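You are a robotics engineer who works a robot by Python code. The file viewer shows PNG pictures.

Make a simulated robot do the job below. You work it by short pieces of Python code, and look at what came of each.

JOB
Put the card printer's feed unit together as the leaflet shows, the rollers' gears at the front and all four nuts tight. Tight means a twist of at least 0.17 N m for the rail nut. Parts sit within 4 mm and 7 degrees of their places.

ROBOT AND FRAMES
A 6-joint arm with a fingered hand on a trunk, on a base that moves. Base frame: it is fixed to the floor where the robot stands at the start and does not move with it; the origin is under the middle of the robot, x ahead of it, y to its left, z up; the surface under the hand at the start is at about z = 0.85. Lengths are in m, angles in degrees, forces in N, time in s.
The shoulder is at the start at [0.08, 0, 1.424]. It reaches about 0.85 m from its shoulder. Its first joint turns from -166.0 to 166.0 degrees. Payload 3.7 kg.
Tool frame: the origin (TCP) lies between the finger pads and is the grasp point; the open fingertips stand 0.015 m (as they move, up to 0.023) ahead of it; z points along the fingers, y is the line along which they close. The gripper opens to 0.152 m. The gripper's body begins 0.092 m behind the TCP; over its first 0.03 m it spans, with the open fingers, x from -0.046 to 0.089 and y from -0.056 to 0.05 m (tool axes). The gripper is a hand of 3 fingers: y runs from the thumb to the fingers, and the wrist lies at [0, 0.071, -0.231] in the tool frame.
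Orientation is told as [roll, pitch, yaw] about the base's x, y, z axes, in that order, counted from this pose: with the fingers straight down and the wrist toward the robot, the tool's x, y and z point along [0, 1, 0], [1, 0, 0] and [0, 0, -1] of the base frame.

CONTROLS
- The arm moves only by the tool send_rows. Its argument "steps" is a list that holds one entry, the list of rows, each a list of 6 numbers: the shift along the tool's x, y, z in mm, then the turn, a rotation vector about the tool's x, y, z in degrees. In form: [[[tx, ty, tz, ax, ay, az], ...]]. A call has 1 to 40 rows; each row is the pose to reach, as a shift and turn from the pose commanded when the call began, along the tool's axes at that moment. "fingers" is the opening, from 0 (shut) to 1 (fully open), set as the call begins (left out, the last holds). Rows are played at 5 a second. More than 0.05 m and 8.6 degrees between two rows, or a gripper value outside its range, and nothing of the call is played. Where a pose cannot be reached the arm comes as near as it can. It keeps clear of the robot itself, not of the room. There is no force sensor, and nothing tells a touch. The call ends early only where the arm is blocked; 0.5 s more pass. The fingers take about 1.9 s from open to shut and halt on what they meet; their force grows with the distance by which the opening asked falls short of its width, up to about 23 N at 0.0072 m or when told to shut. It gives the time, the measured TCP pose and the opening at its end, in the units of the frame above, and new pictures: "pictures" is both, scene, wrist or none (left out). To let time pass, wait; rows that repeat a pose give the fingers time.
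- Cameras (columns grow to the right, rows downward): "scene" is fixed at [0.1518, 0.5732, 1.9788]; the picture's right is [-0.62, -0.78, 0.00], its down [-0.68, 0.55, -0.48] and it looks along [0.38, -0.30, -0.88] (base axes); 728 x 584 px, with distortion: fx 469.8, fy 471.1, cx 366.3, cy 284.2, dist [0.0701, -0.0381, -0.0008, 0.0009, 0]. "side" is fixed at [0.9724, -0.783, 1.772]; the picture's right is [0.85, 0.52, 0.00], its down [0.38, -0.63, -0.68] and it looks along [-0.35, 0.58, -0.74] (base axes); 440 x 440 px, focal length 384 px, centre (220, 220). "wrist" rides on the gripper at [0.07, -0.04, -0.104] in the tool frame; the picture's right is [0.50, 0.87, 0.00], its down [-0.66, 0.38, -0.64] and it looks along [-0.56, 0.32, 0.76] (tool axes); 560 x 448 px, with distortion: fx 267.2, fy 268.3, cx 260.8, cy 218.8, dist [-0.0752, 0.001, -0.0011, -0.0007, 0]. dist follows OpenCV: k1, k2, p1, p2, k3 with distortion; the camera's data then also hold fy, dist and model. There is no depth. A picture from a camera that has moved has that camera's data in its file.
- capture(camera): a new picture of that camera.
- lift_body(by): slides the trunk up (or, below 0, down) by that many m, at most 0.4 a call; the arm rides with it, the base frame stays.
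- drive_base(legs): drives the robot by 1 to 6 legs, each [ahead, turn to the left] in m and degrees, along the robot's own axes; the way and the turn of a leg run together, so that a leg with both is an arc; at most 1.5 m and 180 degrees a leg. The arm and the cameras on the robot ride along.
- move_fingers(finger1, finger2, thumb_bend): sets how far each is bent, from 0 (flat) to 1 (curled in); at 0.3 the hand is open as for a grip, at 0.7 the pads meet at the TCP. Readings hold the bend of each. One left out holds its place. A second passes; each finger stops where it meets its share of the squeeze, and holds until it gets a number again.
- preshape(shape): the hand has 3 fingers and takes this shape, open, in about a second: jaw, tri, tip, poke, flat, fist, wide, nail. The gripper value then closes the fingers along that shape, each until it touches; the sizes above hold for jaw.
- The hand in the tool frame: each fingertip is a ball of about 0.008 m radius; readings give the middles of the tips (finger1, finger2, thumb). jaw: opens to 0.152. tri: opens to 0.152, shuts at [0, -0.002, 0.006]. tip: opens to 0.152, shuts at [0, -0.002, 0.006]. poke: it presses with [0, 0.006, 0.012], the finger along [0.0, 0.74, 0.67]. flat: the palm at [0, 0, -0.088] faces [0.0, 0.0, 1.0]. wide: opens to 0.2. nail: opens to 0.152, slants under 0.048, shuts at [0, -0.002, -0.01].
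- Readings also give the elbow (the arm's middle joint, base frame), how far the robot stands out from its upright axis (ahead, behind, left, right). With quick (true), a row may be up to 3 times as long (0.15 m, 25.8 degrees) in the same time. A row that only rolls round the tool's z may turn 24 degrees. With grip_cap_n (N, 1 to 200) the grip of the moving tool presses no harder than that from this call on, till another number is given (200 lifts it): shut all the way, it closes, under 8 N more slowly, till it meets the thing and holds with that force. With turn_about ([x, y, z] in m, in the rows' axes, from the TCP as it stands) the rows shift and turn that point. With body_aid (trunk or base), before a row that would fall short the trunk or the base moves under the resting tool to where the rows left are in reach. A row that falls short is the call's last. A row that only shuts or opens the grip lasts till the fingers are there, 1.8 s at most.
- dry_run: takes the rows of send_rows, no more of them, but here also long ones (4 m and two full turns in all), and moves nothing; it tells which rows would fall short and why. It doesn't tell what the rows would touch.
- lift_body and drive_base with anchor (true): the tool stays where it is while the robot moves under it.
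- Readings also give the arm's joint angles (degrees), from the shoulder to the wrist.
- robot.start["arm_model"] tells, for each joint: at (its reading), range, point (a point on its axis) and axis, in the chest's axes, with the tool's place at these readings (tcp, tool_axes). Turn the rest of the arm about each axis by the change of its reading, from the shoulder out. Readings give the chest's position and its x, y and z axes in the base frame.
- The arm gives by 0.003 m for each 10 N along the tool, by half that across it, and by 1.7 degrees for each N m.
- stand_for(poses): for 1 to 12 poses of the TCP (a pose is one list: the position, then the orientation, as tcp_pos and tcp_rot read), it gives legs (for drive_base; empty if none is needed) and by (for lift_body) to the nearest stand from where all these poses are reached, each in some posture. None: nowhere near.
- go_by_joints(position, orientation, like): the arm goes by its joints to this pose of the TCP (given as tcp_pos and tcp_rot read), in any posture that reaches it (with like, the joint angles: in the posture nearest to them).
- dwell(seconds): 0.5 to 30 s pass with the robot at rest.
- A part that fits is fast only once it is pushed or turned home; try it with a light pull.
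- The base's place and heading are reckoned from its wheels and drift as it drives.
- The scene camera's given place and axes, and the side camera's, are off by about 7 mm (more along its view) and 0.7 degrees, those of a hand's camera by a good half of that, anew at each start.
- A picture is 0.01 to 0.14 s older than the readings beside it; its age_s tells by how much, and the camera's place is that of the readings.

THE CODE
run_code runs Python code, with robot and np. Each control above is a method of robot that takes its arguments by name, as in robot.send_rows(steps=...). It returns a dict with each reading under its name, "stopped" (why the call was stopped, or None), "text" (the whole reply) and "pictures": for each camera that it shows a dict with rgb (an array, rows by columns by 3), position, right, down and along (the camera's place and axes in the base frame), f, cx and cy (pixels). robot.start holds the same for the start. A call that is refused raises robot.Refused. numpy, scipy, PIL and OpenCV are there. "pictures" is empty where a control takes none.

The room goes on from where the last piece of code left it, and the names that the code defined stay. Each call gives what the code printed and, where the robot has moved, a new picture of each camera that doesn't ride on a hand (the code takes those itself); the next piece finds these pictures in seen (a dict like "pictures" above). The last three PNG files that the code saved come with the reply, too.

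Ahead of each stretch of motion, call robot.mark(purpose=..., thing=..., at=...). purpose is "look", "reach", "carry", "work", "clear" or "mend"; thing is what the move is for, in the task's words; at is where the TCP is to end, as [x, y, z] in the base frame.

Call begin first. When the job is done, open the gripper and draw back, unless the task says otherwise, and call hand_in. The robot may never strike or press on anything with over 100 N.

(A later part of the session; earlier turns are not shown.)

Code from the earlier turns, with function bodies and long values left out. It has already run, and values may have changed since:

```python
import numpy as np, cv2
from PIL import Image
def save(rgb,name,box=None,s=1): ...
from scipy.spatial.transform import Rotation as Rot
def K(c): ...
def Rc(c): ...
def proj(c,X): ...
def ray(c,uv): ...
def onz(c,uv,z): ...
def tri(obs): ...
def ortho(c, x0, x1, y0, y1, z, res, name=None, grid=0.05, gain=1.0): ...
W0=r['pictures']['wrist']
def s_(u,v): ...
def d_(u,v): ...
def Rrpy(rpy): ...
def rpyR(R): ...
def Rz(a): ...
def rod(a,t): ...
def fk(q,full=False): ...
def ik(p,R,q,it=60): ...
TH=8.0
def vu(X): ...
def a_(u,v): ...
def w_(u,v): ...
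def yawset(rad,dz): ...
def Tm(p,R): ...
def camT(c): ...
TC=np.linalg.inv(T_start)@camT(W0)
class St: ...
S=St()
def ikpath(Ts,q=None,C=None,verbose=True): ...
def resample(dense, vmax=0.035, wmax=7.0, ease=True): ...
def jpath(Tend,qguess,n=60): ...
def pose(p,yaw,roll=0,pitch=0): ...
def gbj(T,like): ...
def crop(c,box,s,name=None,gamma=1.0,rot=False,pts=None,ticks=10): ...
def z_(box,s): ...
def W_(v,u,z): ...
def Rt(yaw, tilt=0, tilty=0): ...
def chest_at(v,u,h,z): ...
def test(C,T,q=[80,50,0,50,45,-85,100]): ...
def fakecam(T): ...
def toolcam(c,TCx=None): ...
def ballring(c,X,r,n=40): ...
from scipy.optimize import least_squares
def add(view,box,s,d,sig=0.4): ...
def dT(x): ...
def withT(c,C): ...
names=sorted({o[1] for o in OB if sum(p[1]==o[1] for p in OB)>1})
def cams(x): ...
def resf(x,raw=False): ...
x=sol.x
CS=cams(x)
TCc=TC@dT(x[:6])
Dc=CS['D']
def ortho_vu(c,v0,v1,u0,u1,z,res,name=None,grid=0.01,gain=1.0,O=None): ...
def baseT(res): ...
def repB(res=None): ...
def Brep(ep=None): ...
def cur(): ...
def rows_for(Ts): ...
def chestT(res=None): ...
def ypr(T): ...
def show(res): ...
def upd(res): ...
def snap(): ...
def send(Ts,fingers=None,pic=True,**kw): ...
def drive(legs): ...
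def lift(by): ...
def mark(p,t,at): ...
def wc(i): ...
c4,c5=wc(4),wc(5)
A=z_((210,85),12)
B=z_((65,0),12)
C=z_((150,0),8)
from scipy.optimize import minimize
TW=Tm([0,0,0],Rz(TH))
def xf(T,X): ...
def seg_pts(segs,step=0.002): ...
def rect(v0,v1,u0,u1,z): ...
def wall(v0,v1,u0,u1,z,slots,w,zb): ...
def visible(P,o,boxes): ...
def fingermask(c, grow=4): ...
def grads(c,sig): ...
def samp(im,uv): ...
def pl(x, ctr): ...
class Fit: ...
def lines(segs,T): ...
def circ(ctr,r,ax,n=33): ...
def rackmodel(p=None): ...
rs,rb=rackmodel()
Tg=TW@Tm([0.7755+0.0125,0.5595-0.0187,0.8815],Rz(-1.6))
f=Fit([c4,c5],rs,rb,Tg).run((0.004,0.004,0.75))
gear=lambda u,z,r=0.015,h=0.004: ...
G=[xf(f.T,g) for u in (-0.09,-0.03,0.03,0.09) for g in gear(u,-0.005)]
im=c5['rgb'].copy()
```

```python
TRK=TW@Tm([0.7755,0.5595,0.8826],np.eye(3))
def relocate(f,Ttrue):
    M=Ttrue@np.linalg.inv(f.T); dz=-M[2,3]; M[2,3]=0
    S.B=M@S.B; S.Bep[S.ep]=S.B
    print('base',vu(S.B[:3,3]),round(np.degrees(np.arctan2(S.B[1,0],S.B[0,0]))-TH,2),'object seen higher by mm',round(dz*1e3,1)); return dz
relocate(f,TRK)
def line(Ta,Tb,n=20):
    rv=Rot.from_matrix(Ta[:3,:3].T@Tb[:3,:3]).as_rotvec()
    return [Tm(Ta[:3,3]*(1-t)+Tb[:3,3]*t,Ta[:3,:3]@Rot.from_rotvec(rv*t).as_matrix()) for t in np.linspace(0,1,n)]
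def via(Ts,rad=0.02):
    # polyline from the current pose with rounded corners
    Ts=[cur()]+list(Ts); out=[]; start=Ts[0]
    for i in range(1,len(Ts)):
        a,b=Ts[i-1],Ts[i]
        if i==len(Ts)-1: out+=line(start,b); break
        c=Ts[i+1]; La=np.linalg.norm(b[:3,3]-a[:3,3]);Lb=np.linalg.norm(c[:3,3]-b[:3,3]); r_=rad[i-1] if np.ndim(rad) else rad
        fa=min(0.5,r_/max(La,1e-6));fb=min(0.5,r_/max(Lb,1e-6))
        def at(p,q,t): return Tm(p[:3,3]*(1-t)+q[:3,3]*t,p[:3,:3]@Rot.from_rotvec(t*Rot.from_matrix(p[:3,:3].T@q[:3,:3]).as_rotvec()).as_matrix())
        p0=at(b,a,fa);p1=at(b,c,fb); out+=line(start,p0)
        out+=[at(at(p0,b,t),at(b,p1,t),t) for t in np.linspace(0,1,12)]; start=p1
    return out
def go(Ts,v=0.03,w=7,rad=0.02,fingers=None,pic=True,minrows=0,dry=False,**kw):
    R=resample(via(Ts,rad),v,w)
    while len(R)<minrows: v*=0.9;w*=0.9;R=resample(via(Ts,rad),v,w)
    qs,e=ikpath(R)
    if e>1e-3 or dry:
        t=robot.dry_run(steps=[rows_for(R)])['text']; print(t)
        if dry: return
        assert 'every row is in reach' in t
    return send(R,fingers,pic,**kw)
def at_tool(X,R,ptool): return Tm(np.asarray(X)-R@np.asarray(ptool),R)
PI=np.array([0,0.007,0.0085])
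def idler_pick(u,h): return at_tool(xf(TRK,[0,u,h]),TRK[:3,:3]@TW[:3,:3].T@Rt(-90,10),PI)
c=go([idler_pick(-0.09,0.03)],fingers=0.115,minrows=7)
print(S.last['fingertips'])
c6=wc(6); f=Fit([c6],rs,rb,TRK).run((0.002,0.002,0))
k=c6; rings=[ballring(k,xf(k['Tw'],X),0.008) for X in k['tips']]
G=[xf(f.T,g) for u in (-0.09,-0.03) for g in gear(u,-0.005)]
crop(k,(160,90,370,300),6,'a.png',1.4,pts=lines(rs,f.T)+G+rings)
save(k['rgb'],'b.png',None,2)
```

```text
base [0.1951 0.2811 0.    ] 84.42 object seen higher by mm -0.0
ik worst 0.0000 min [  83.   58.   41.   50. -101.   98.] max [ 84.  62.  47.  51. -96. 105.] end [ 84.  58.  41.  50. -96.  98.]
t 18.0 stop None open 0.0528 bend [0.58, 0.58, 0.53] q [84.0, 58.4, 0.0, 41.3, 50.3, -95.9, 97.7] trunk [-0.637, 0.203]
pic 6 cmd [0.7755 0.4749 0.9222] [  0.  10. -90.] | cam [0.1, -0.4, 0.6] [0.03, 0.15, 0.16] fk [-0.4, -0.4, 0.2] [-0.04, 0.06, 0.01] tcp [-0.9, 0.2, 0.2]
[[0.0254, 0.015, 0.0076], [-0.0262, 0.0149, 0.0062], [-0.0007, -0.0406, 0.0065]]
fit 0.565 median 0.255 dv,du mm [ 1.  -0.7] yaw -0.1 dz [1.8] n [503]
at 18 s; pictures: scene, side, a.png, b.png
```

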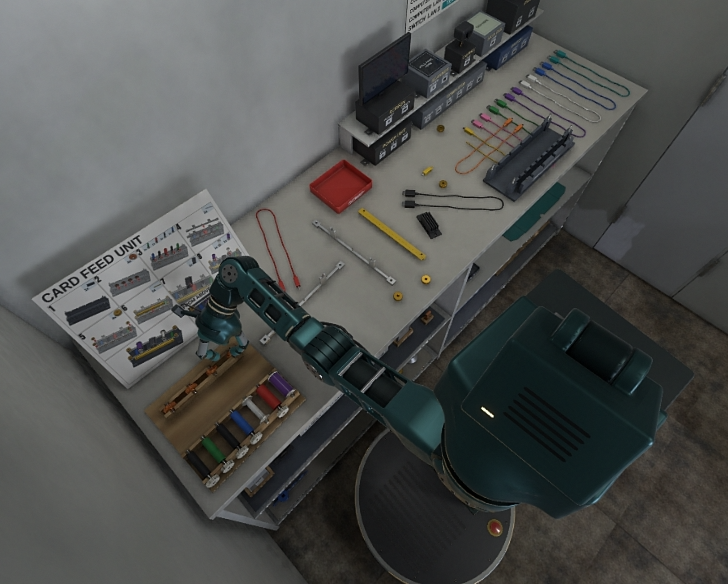

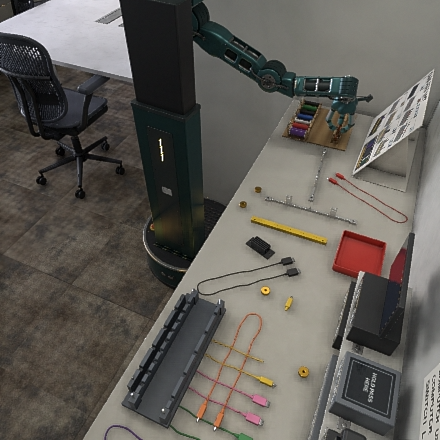

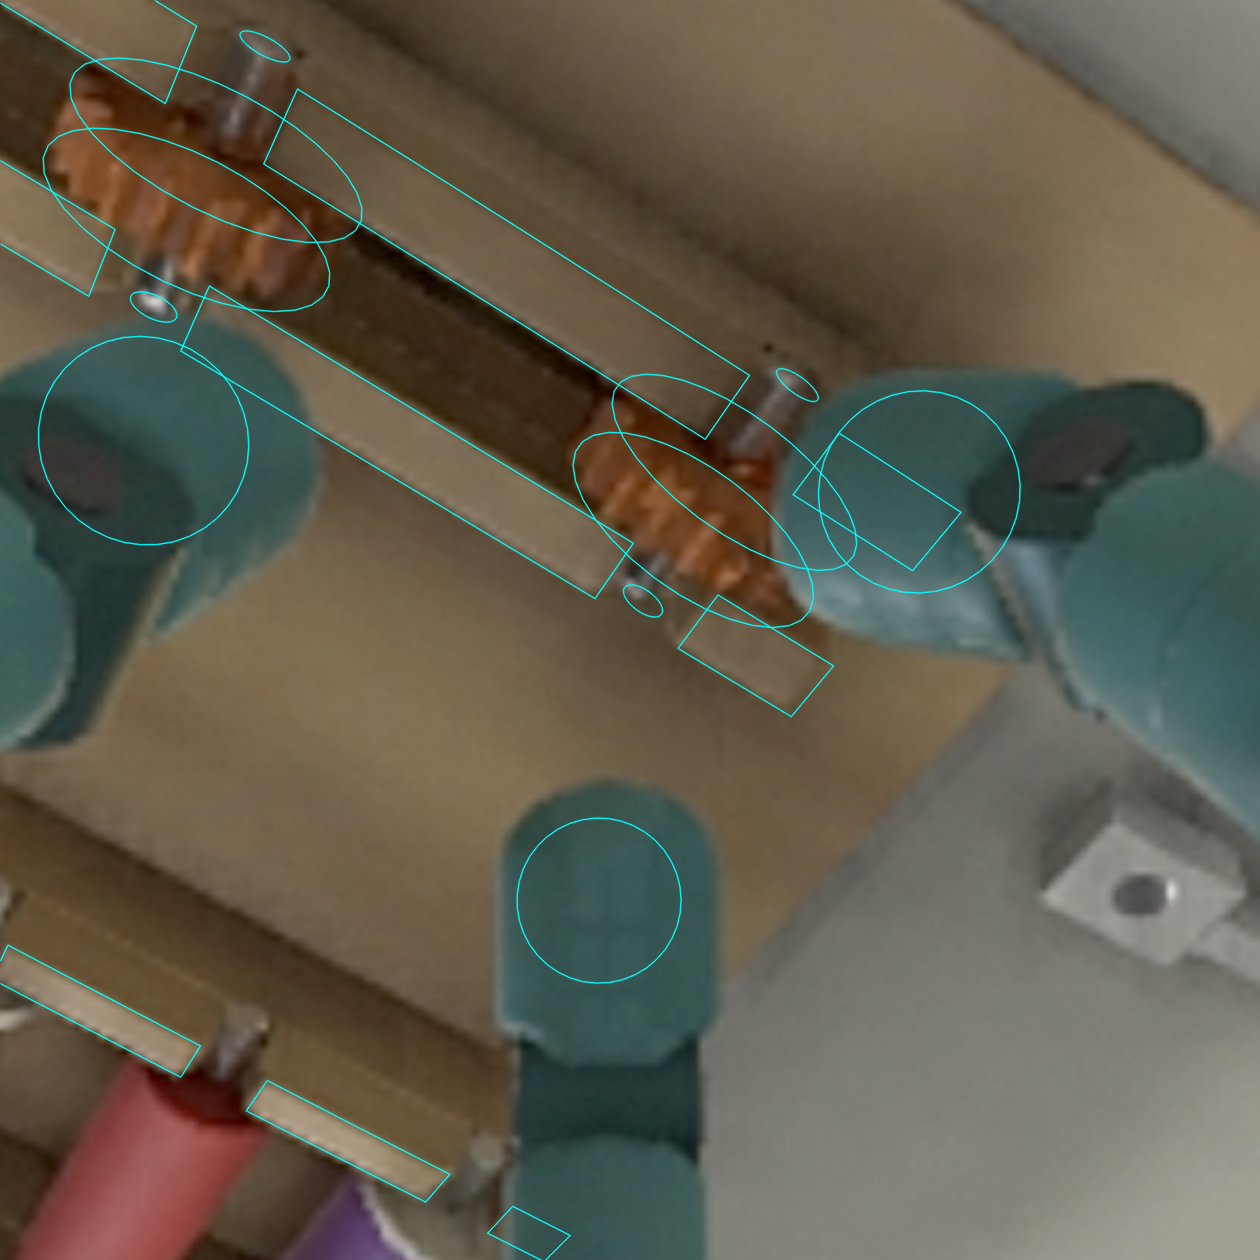

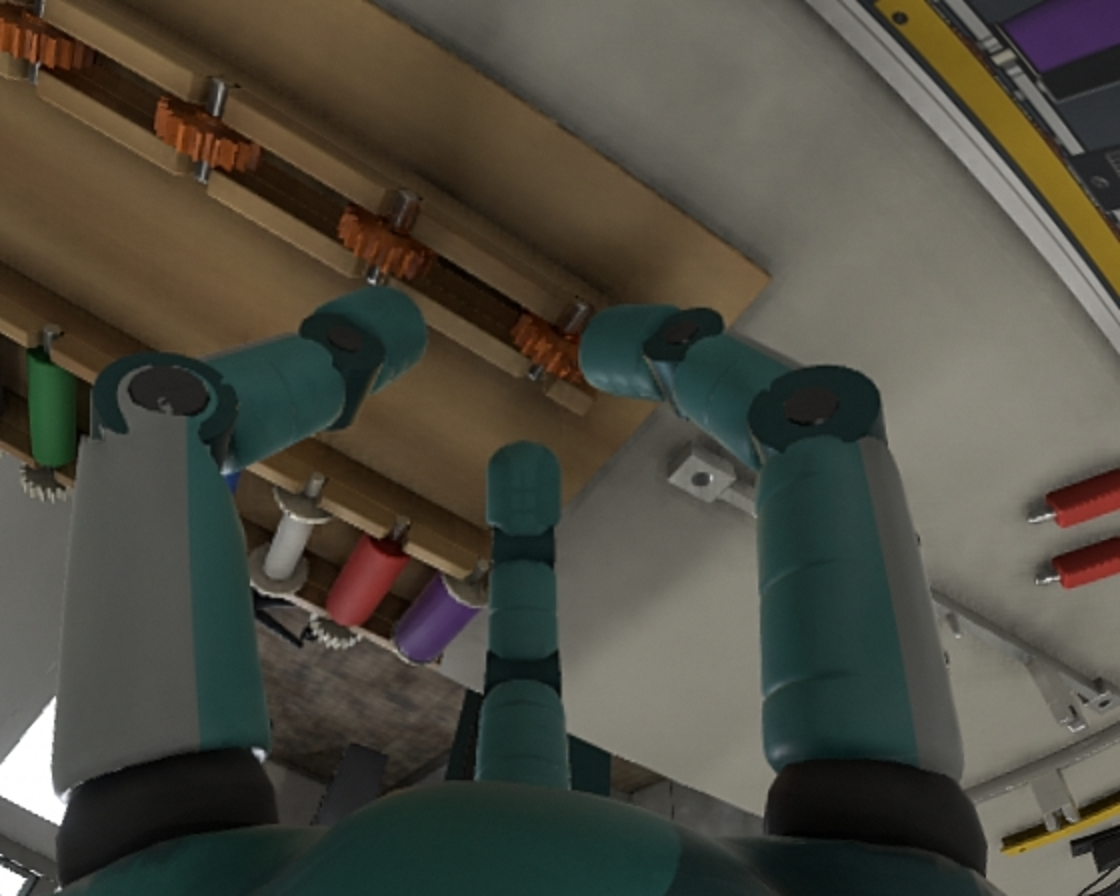

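```python
print(robot.dry_run(steps=[[[0,0,0,0,0,0]]]))
c=snap(); k=wc(7)
rings=[ballring(k,xf(k['Tw'],np.array([0.0165*np.cos(a),0.0165*np.sin(a),0.0065])),0.008) for a in np.radians([30,150,270])]
crop(k,(180,110,350,280),8,'a.png',1.5,pts=rings)
save(k['rgb'],'b.png',None,2)
crop(withT(seen['side'],camT(Dc)),(305,70,385,150),12,'c.png',1.2)
```

```text
{'stopped': None, 'text': 'every row is in reach\nfingertips at the last pose, as now bent (base frame): [[0.73, 0.556, 0.915], [0.7, 0.553, 0.915], [0.712, 0.584, 0.92]]', 'every row is in reach': '', 'fingertips at the last pose, as now bent (base frame)': [[0.73, 0.556, 0.915], [0.7, 0.553, 0.915], [0.712, 0.584, 0.92]], 'pictures': {}}
pic 7 cmd [0.7755 0.4749 0.9222] [  0.  10. -90.] | cam [0.2, -0.4, 0.7] [0.02, 0.15, 0.16] fk [-0.4, -0.4, 0.2] [-0.04, 0.06, 0.01] tcp [-0.9, 0.2, 0.2]
at 19 s; pictures: scene, side, a.png, b.png, c.png
```

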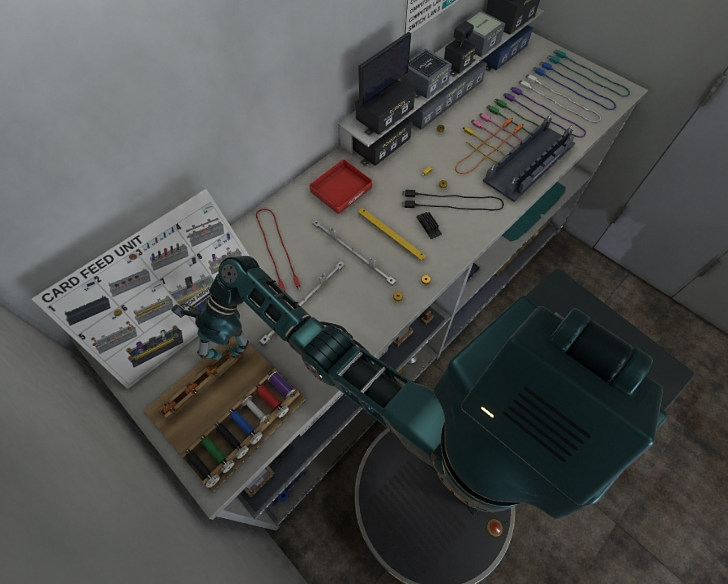

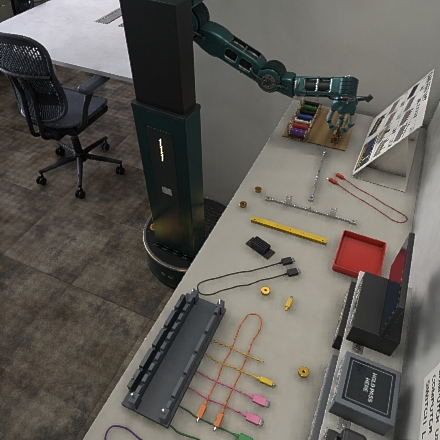

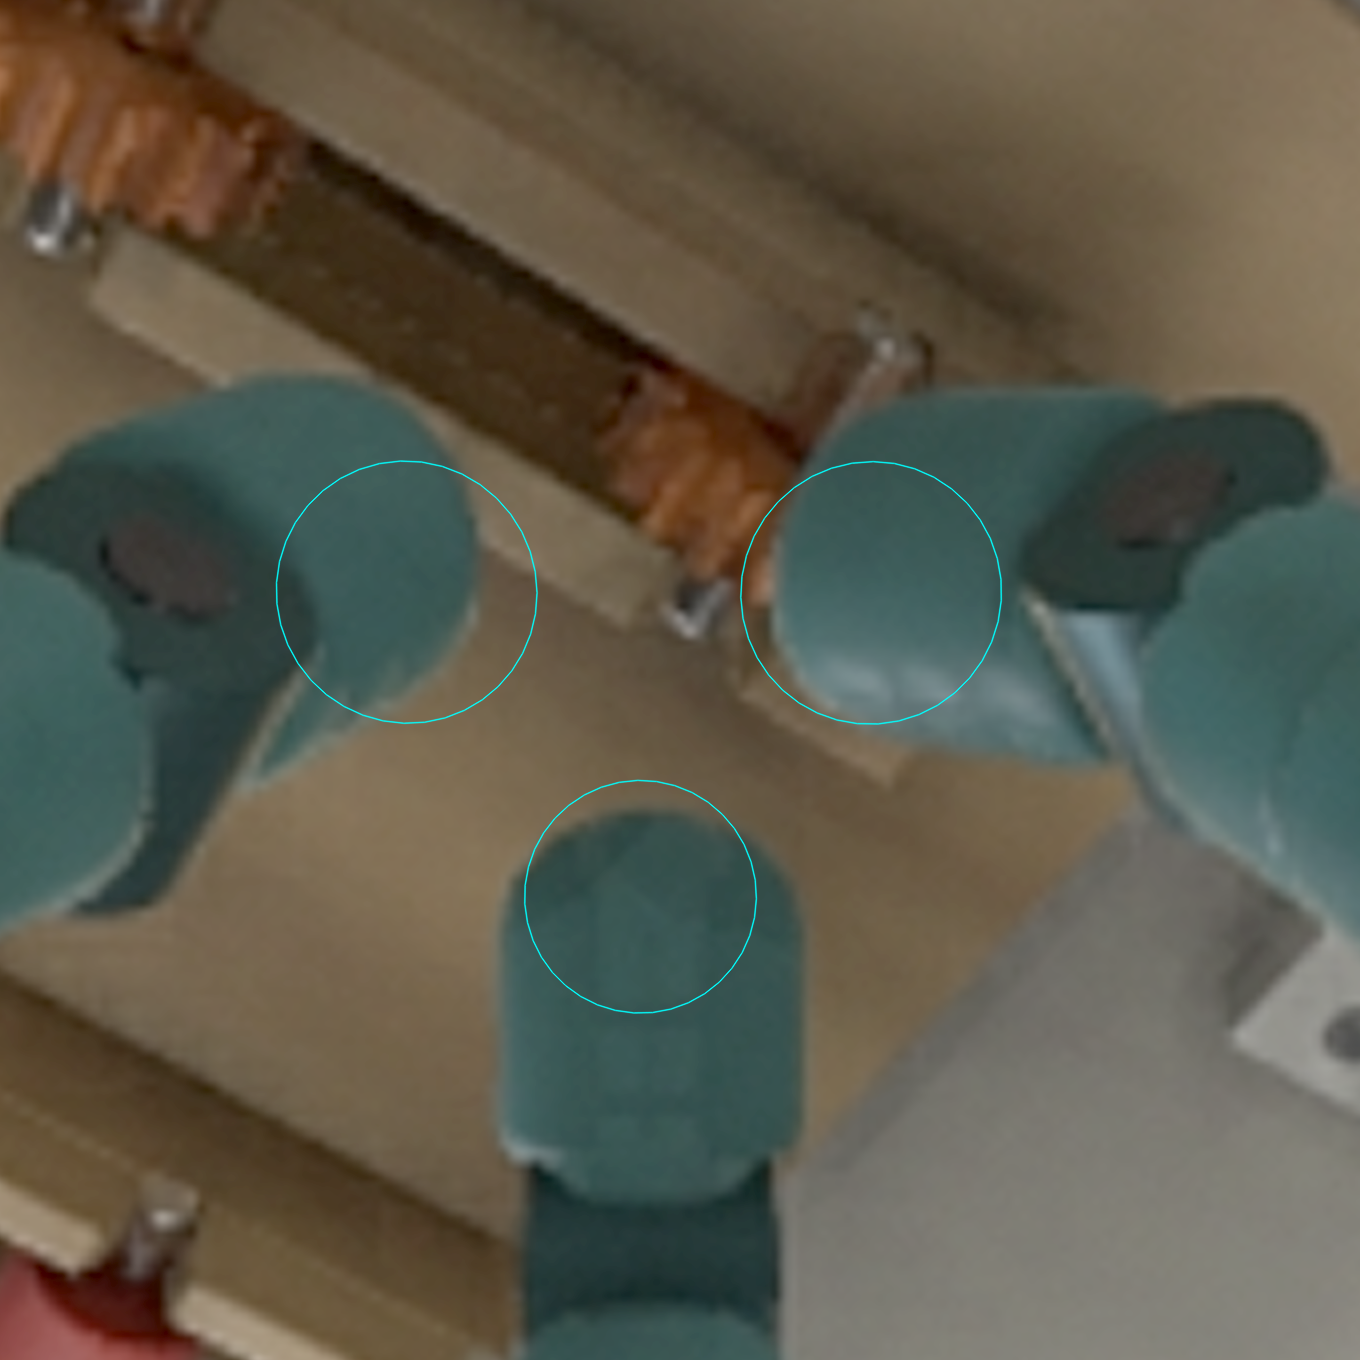

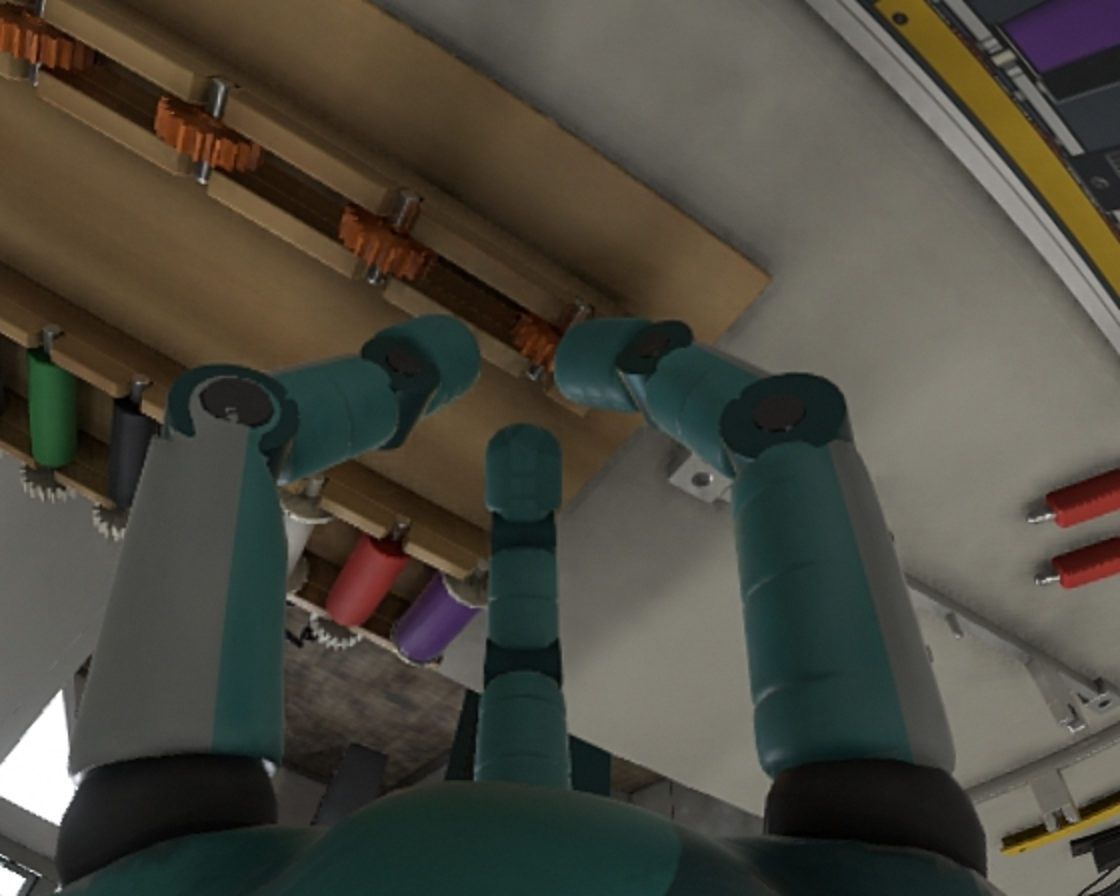

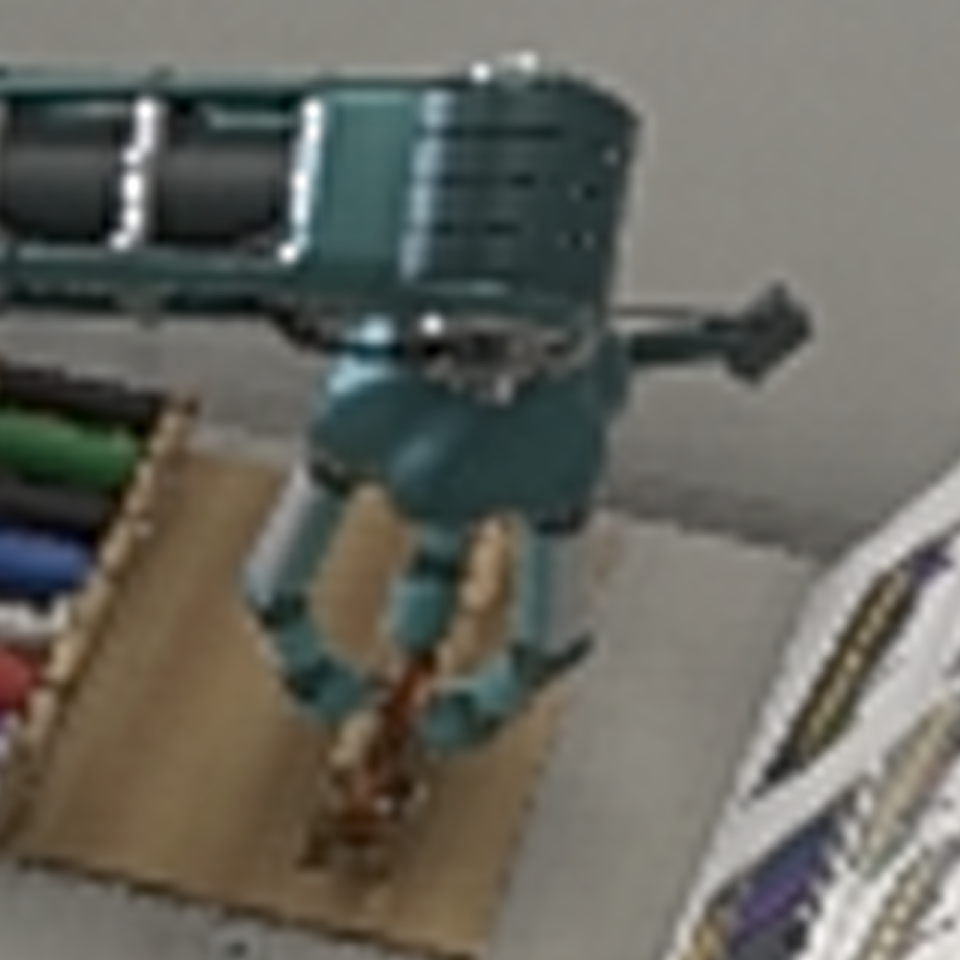

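```python
d=robot.dry_run(steps=[[[0,0,0,0,0,0]]]); print(d['text'])
c=snap(); k=wc(8)
rings=[ballring(k,xf(k['Tw'],np.array([0.0165*np.cos(a),0.0165*np.sin(a),0.0065])),0.008) for a in np.radians([30,150,270])]
crop(k,(180,110,350,280),8,'a.png',1.5,pts=rings)
crop(k,(70,130,450,400),4,'b.png',1.5)
```

```text
every row is in reach
fingertips at the last pose, as now bent (base frame): [[0.73, 0.556, 0.915], [0.7, 0.553, 0.915], [0.712, 0.584, 0.92]]
pic 8 cmd [0.7755 0.4749 0.9222] [  0.  10. -90.] | cam [0.2, -0.4, 0.7] [0.02, 0.15, 0.16] fk [-0.4, -0.4, 0.2] [-0.04, 0.06, 0.01] tcp [-0.9, 0.2, 0.2]
at 19 s; pictures: scene, side, a.png, b.png
```

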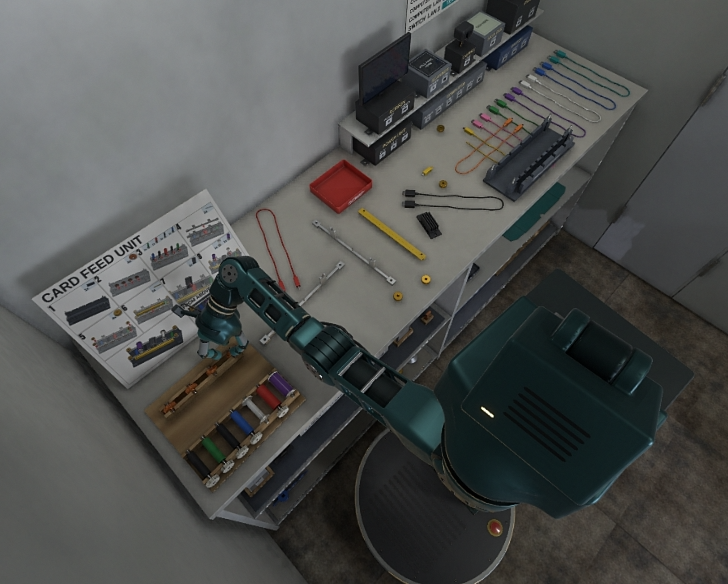

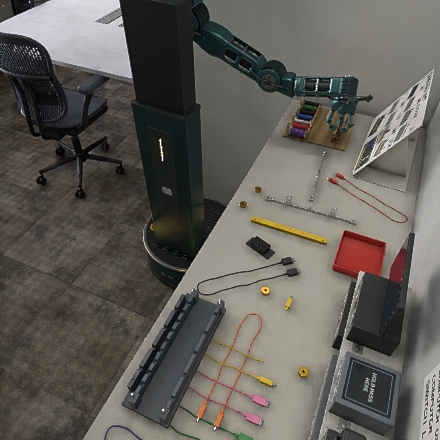

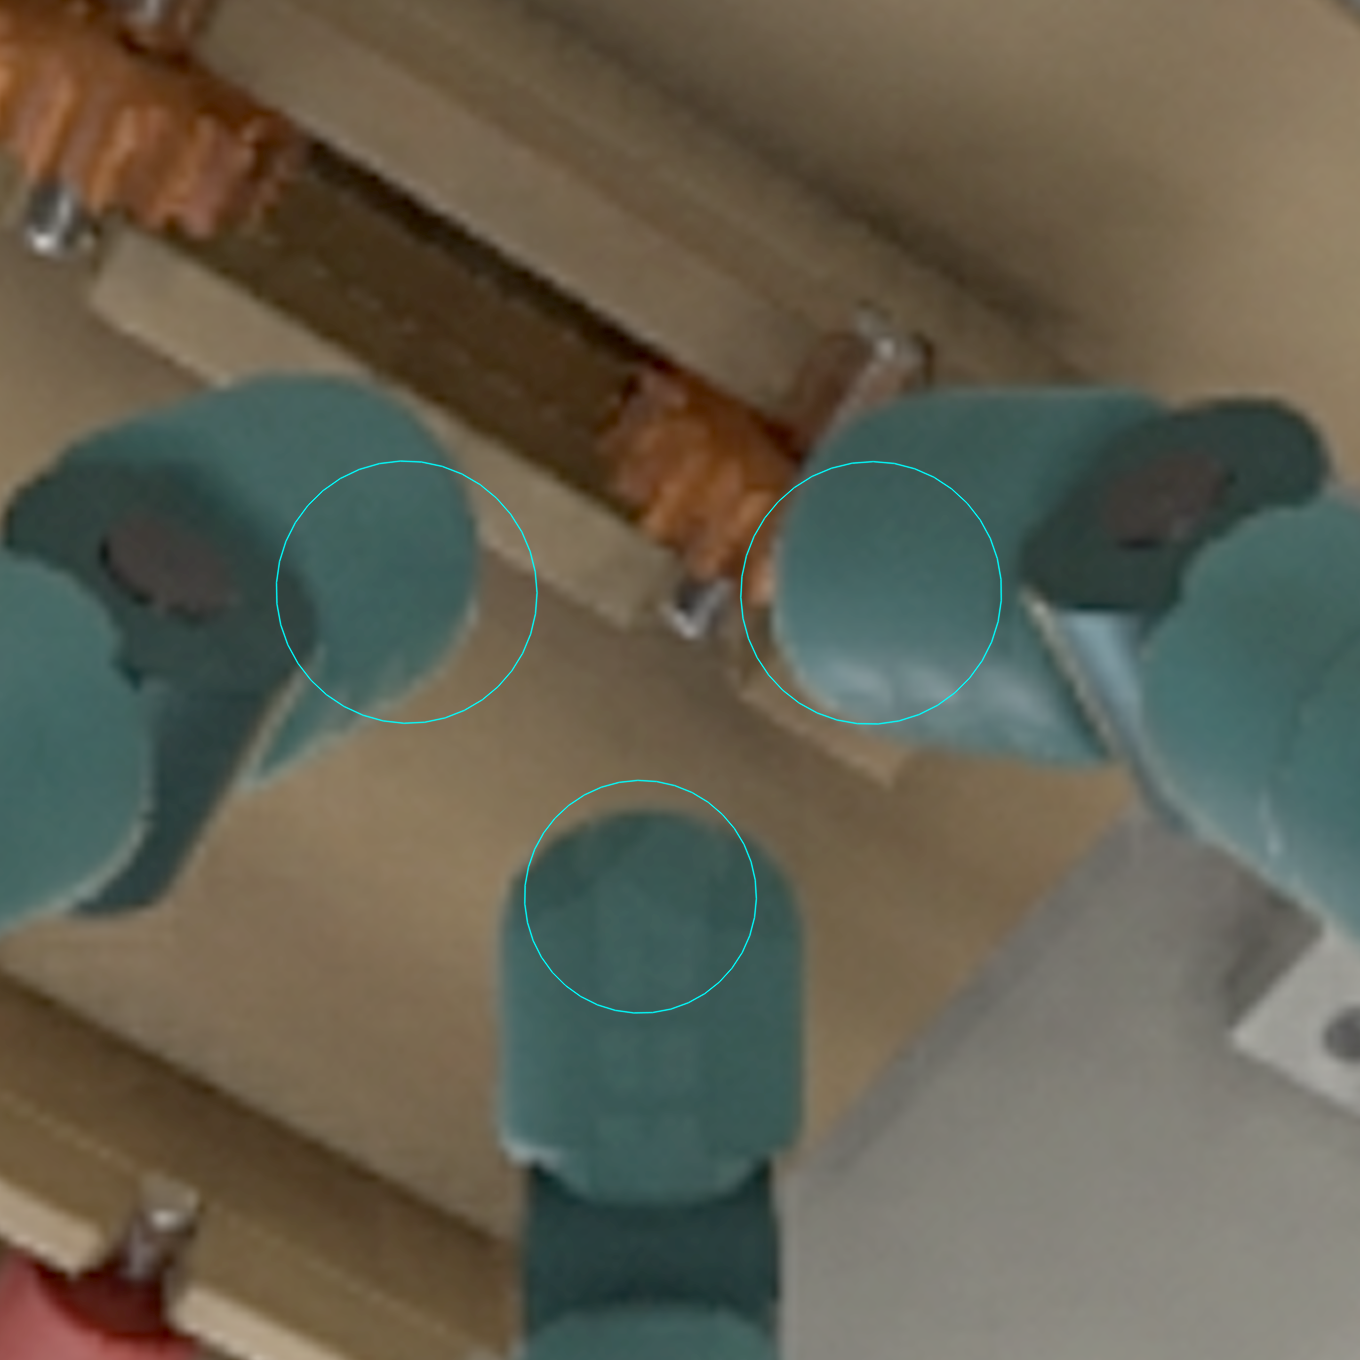

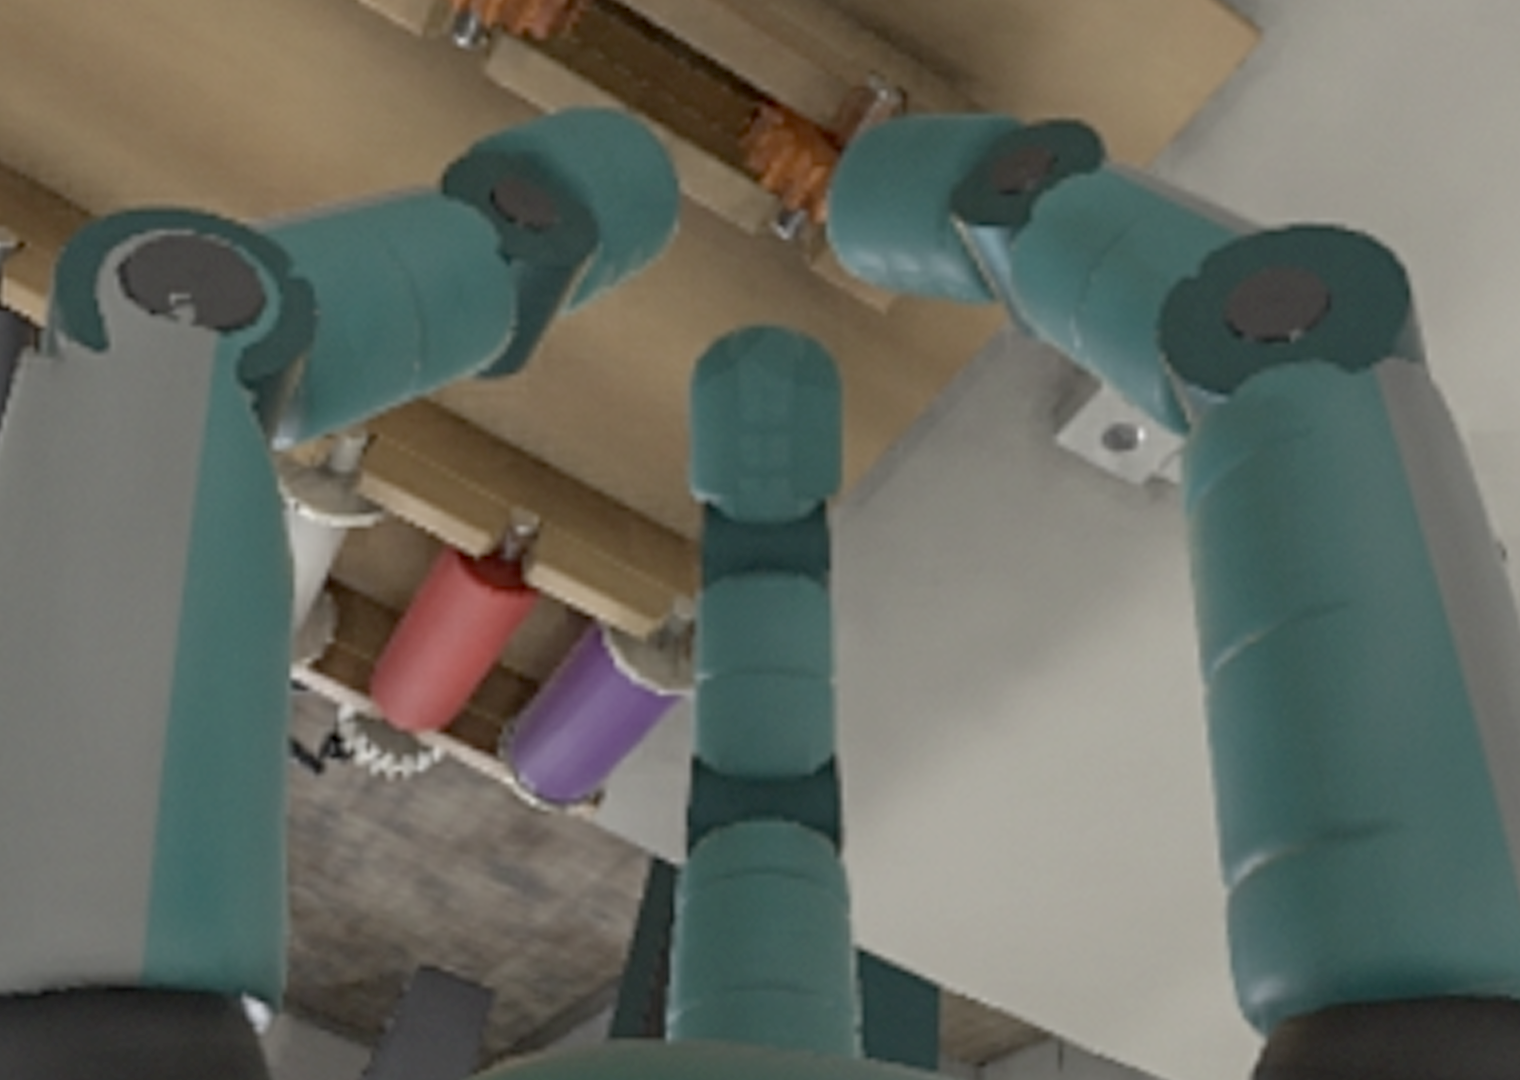

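```python
nrm=np.array([0.5,0.8660254,0])
def symres(TCx):
    k=toolcam(W0,TCx); r=[]
    for uv,z in [((261.4,296),0.006),((261.5,230),0.006),((261.6,260),-0.005),((261.3,385),-0.045)]:
        r.append(onz(k,uv,z)@nrm/0.0003)
    for a,b,z in [((68.6,125.6),(453.6,126.0),-0.012),((45,195),(480.4,197),-0.04)]:
        A_=onz(k,a,z);B_=onz(k,b,z); B_=B_-2*(B_@nrm)*nrm; r+=list((A_-B_)[:2]/0.0006)
    return np.array(r)
print(symres(TC),symres(TCc))
sol2=least_squares(lambda x:np.r_[resf(x),symres(TC@dT(x[:6]))],x,loss='soft_l1',f_scale=1.5,x_scale=0.001)
x2=sol2.x; sd=np.sqrt(np.diag(np.linalg.inv(sol2.jac.T@sol2.jac)))
print('handeye',np.round(x2[:3]*1e3,2),np.round(np.degrees(x2[3:6]),2),'sd',np.round(sd[:3]*1e3,2),np.round(np.degrees(sd[3:6]),2),np.array(resf(x2,True)).std(),symres(TC@dT(x2[:6])))
TCold=TCc.copy(); TCc=TC@dT(x2[:6]); CS=cams(x2); LM={n:x2[42:].reshape(-1,3)[i] for i,n in enumerate(names)}
for n in ['studFL','studBL','studFR','studBR','oT2','r2a','nutC']: print(n,vu(LM[n]))
for i in (4,5,8):
    c_=wc(i)
    if i==8: c_['tips']=np.array([[0.016,0.009,0.006],[-0.016,0.009,0.006],[0,-0.021,0.006]])
    f=Fit([c_],rs,rb,TRK).run((0.002,0.002,0)); print(vu(xf(f.T,[0,-0.09,0])))
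```

```text
[2.30149747 2.14979649 2.34368336 2.08978945 0.94606163 1.47063907 3.09294784 3.03571843] [2.43728055 2.7551231  3.086167   3.0771371  1.11568983 1.79689604 2.97593935 3.74152532]
handeye [ 0.02 -0.25 -0.6 ] [-0.51 -0.28 -0.13] sd [0.31 1.24 1.18] [0.09 0.1  0.07] 0.2202620483503356 [-0.28420207 -0.14162013  0.1874647   0.27019501 -0.4545832  -0.71320193  1.45581847  1.17836407]
studFL [ 0.5738 -0.4309  0.9221]
studBL [ 0.649  -0.4327  0.921 ]
studFR [ 0.5672 -0.7201  0.9222]
studBR [ 0.6426 -0.7223  0.9213]
oT2 [ 0.5558 -0.4456  0.9021]
r2a [0.7694 0.0967 0.8585]
nutC [ 0.7408 -0.323   0.8639]
fit 0.548 median 0.385 dv,du mm [-0.8  0.6] yaw 0.05 dz [-0.9] n [817]
[0.7748 0.4701 0.8817]
fit 0.566 median 0.304 dv,du mm [-0.1  0.7] yaw 0.03 dz [-0.3] n [709]
[0.7754 0.4702 0.8823]
fit 0.567 median 0.264 dv,du mm [ 0.6 -0. ] yaw -0.11 dz [1.3] n [488]
[0.7759 0.4693 0.8839]
at 19 s; pictures: none, as the robot has not moved
```

```python
TRK=TW@Tm([0.7755,0.5595,0.883],np.eye(3))
PI=np.array([0,0.0078,0.0065])
c=go([idler_pick(-0.09,0.0065)],v=0.008)
print(S.last['fingertips'])
def look(i,model,To,rng=(0.002,0.002,0),z=True):
    k=wc(i); f=Fit([k],model[0],model[1],To).run(rng,z); return k,f
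k,f=look(-1,(rs,rb),TRK); print(vu(xf(f.T,[0,-0.09,0])))
rings=[ballring(k,xf(k['Tw'],X),0.008) for X in k['tips']]
crop(k,(180,110,350,280),8,'a.png',1.5,pts=rings)
```

```text
ik worst 0.0000 min [ 84.  58.  36.  50. -95.  94.] max [ 84.  58.  41.  50. -92.  97.] end [ 84.  58.  36.  50. -92.  94.]
t 19.9 stop None open 0.0178 bend [0.66, 0.66, 0.65] q [83.9, 58.5, 0.0, 35.7, 50.0, -92.3, 93.4] trunk [-0.637, 0.203]
pic 9 cmd [0.7755 0.4761 0.8973] [  0.  10. -90.] | cam [0.3, -1.2, -0.5] [0.04, 0.16, 0.15] fk [-0.5, -0.6, 0.4] [-0.14, 0.04, 0.1] tcp [-0.2, 0.4, -0.5]
[[0.0143, 0.0077, 0.0059], [-0.0139, 0.0079, 0.0064], [0.0002, -0.0169, 0.0063]]
fit 0.542 median 0.3 dv,du mm [1.2 0. ] yaw -0.13 dz [0.8] n [385]
[0.7765 0.4694 0.8838]
at 20 s; pictures: scene, side, a.png
```

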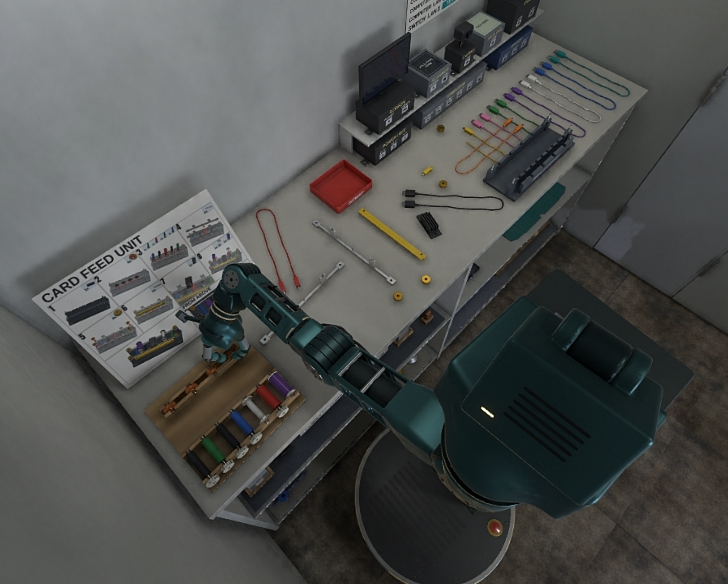

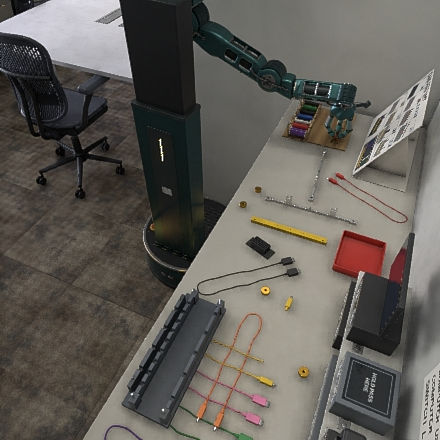

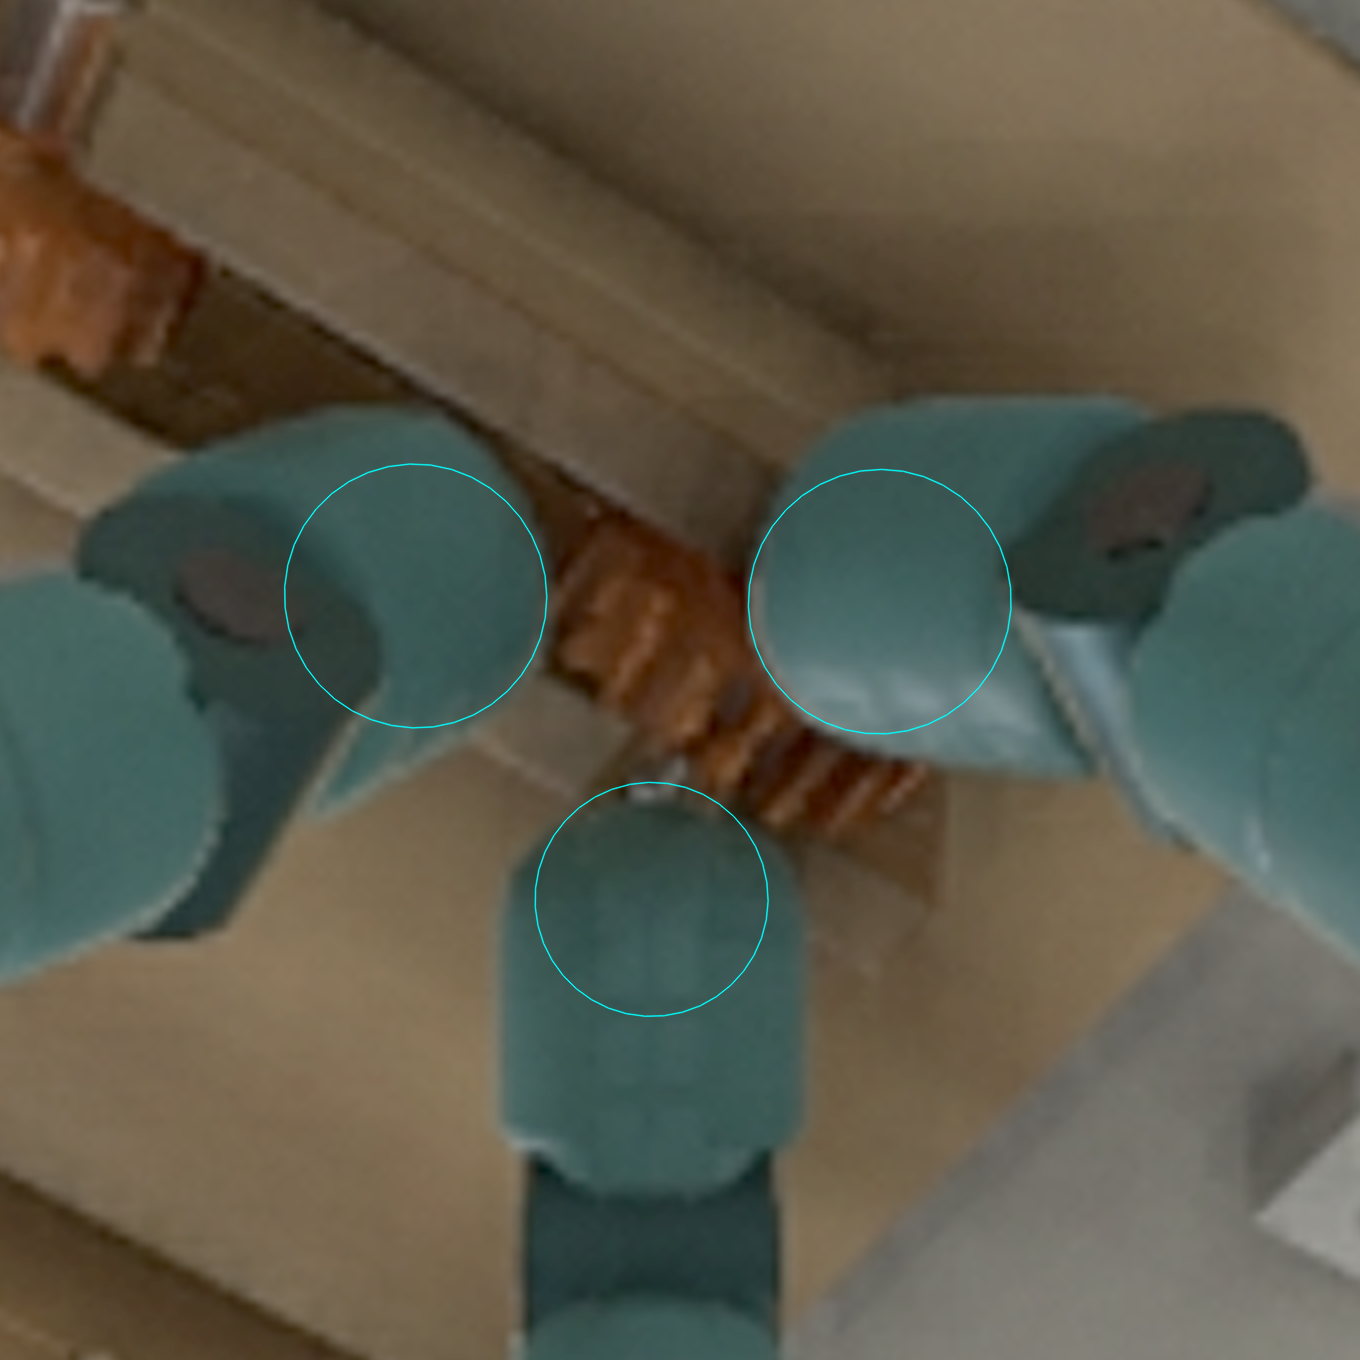

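```python
def mf(**kw):
    res=robot.move_fingers(**kw); upd(res); print(res['fingertips']); return res
mf(finger1=0.72,finger2=0.72)
c=snap(); k=wc(-1)
rings=[ballring(k,xf(k['Tw'],X),0.008) for X in k['tips']]
crop(k,(180,110,350,280),6,'a.png',1.5,pts=rings)
```

```text
t 20.9 stop None open 0.0076 bend [0.7, 0.7, 0.65] q [83.9, 58.5, 0.0, 35.9, 50.0, -92.4, 93.6] trunk [-0.637, 0.203]
[[0.0077, 0.0042, 0.0059], [-0.0079, 0.0044, 0.0057], [0.0002, -0.0169, 0.0063]]
pic 10 cmd [0.7755 0.4761 0.8973] [  0.  10. -90.] | cam [0.2, -0.2, 1.5] [-0.0, 0.03, 0.13] fk [-0.5, -0.7, 1.3] [-0.12, 0.04, 0.05] tcp [0.0, -1.3, 1.8]
at 21 s; pictures: scene, side, a.png
```

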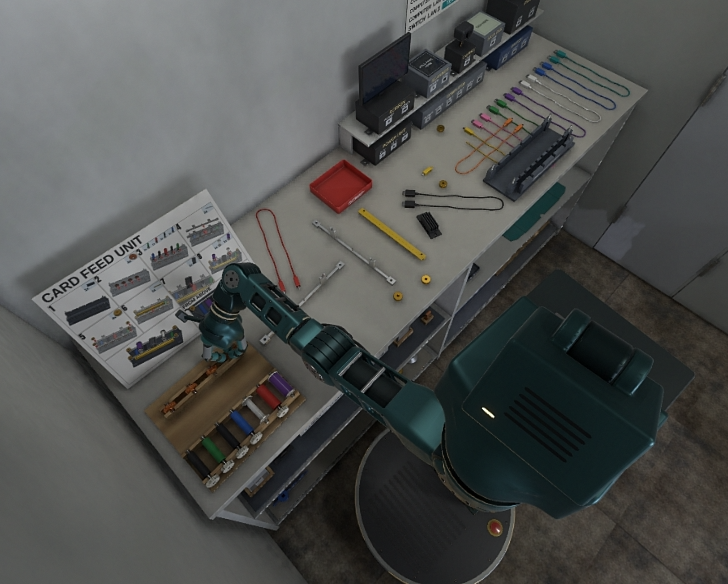

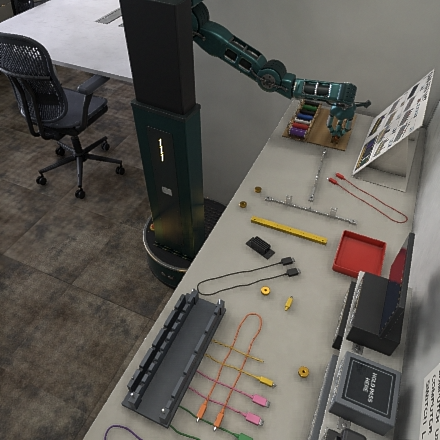

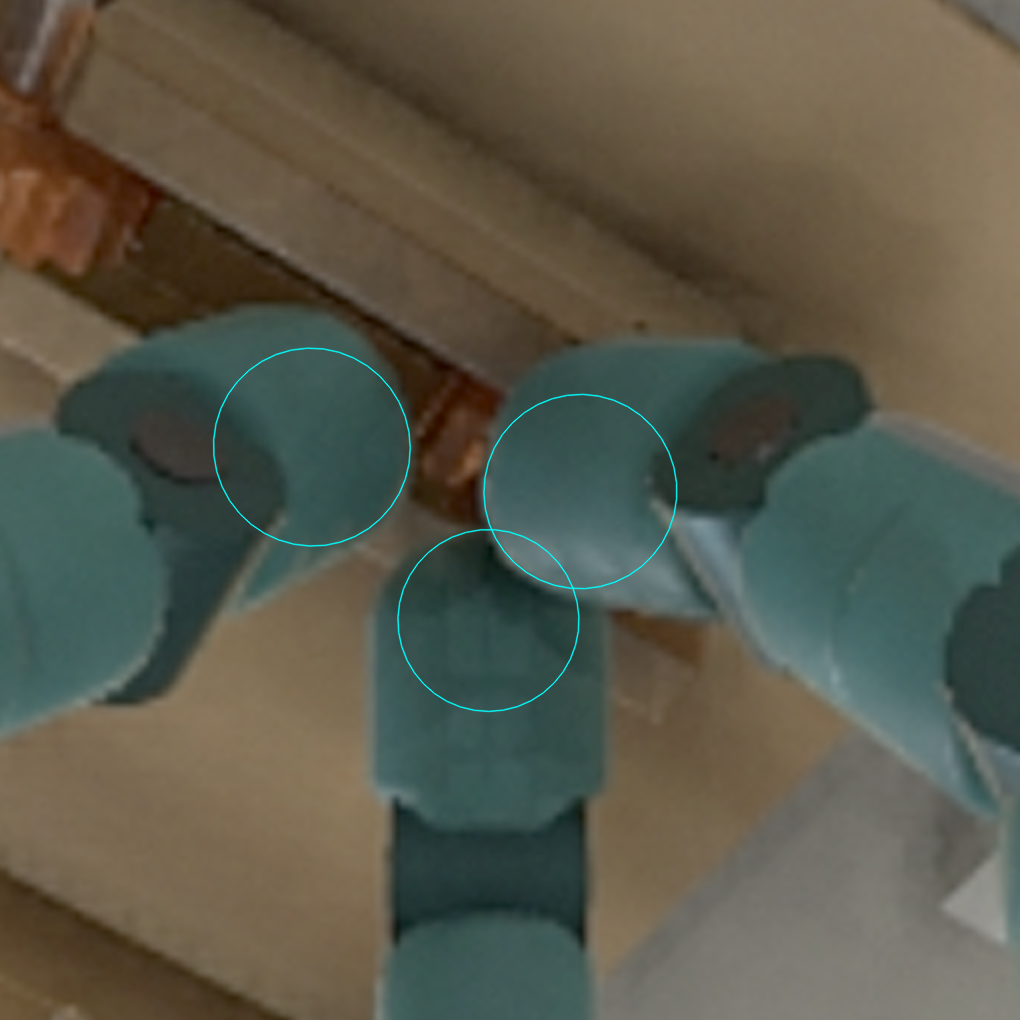

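```python
k9=wc(9);k10=wc(10)
f9=Fit([k9],rs,rb,TRK).run((0.002,0.002,0)); f10=Fit([k10],rs,rb,TRK).run((0.002,0.002,0))
ims=[]
for k,f in ((k9,f9),(k10,f10)):
    G=[xf(f.T,g) for u in (-0.09,) for g in gear(u,-0.006)]
    ims.append(np.vstack([crop(k,(235,150,315,235),9,None,2.0),crop(k,(235,150,315,235),9,None,2.0,pts=lines(rs,f.T)+G)]))
Image.fromarray(np.hstack(ims)).save('a.png')
G=[xf(f9.T,g) for u in (-0.03,0.03) for g in gear(u,-0.006)]
crop(k9,(40,30,240,190),8,'b.png',1.7,pts=lines(rs,f9.T)+G)
```

```text
fit 0.542 median 0.3 dv,du mm [1.2 0. ] yaw -0.13 dz [0.8] n [385]
fit 0.552 median 0.29 dv,du mm [1.1 0.7] yaw 0.07 dz [0.8] n [382]
at 21 s; pictures: a.png, b.png
```

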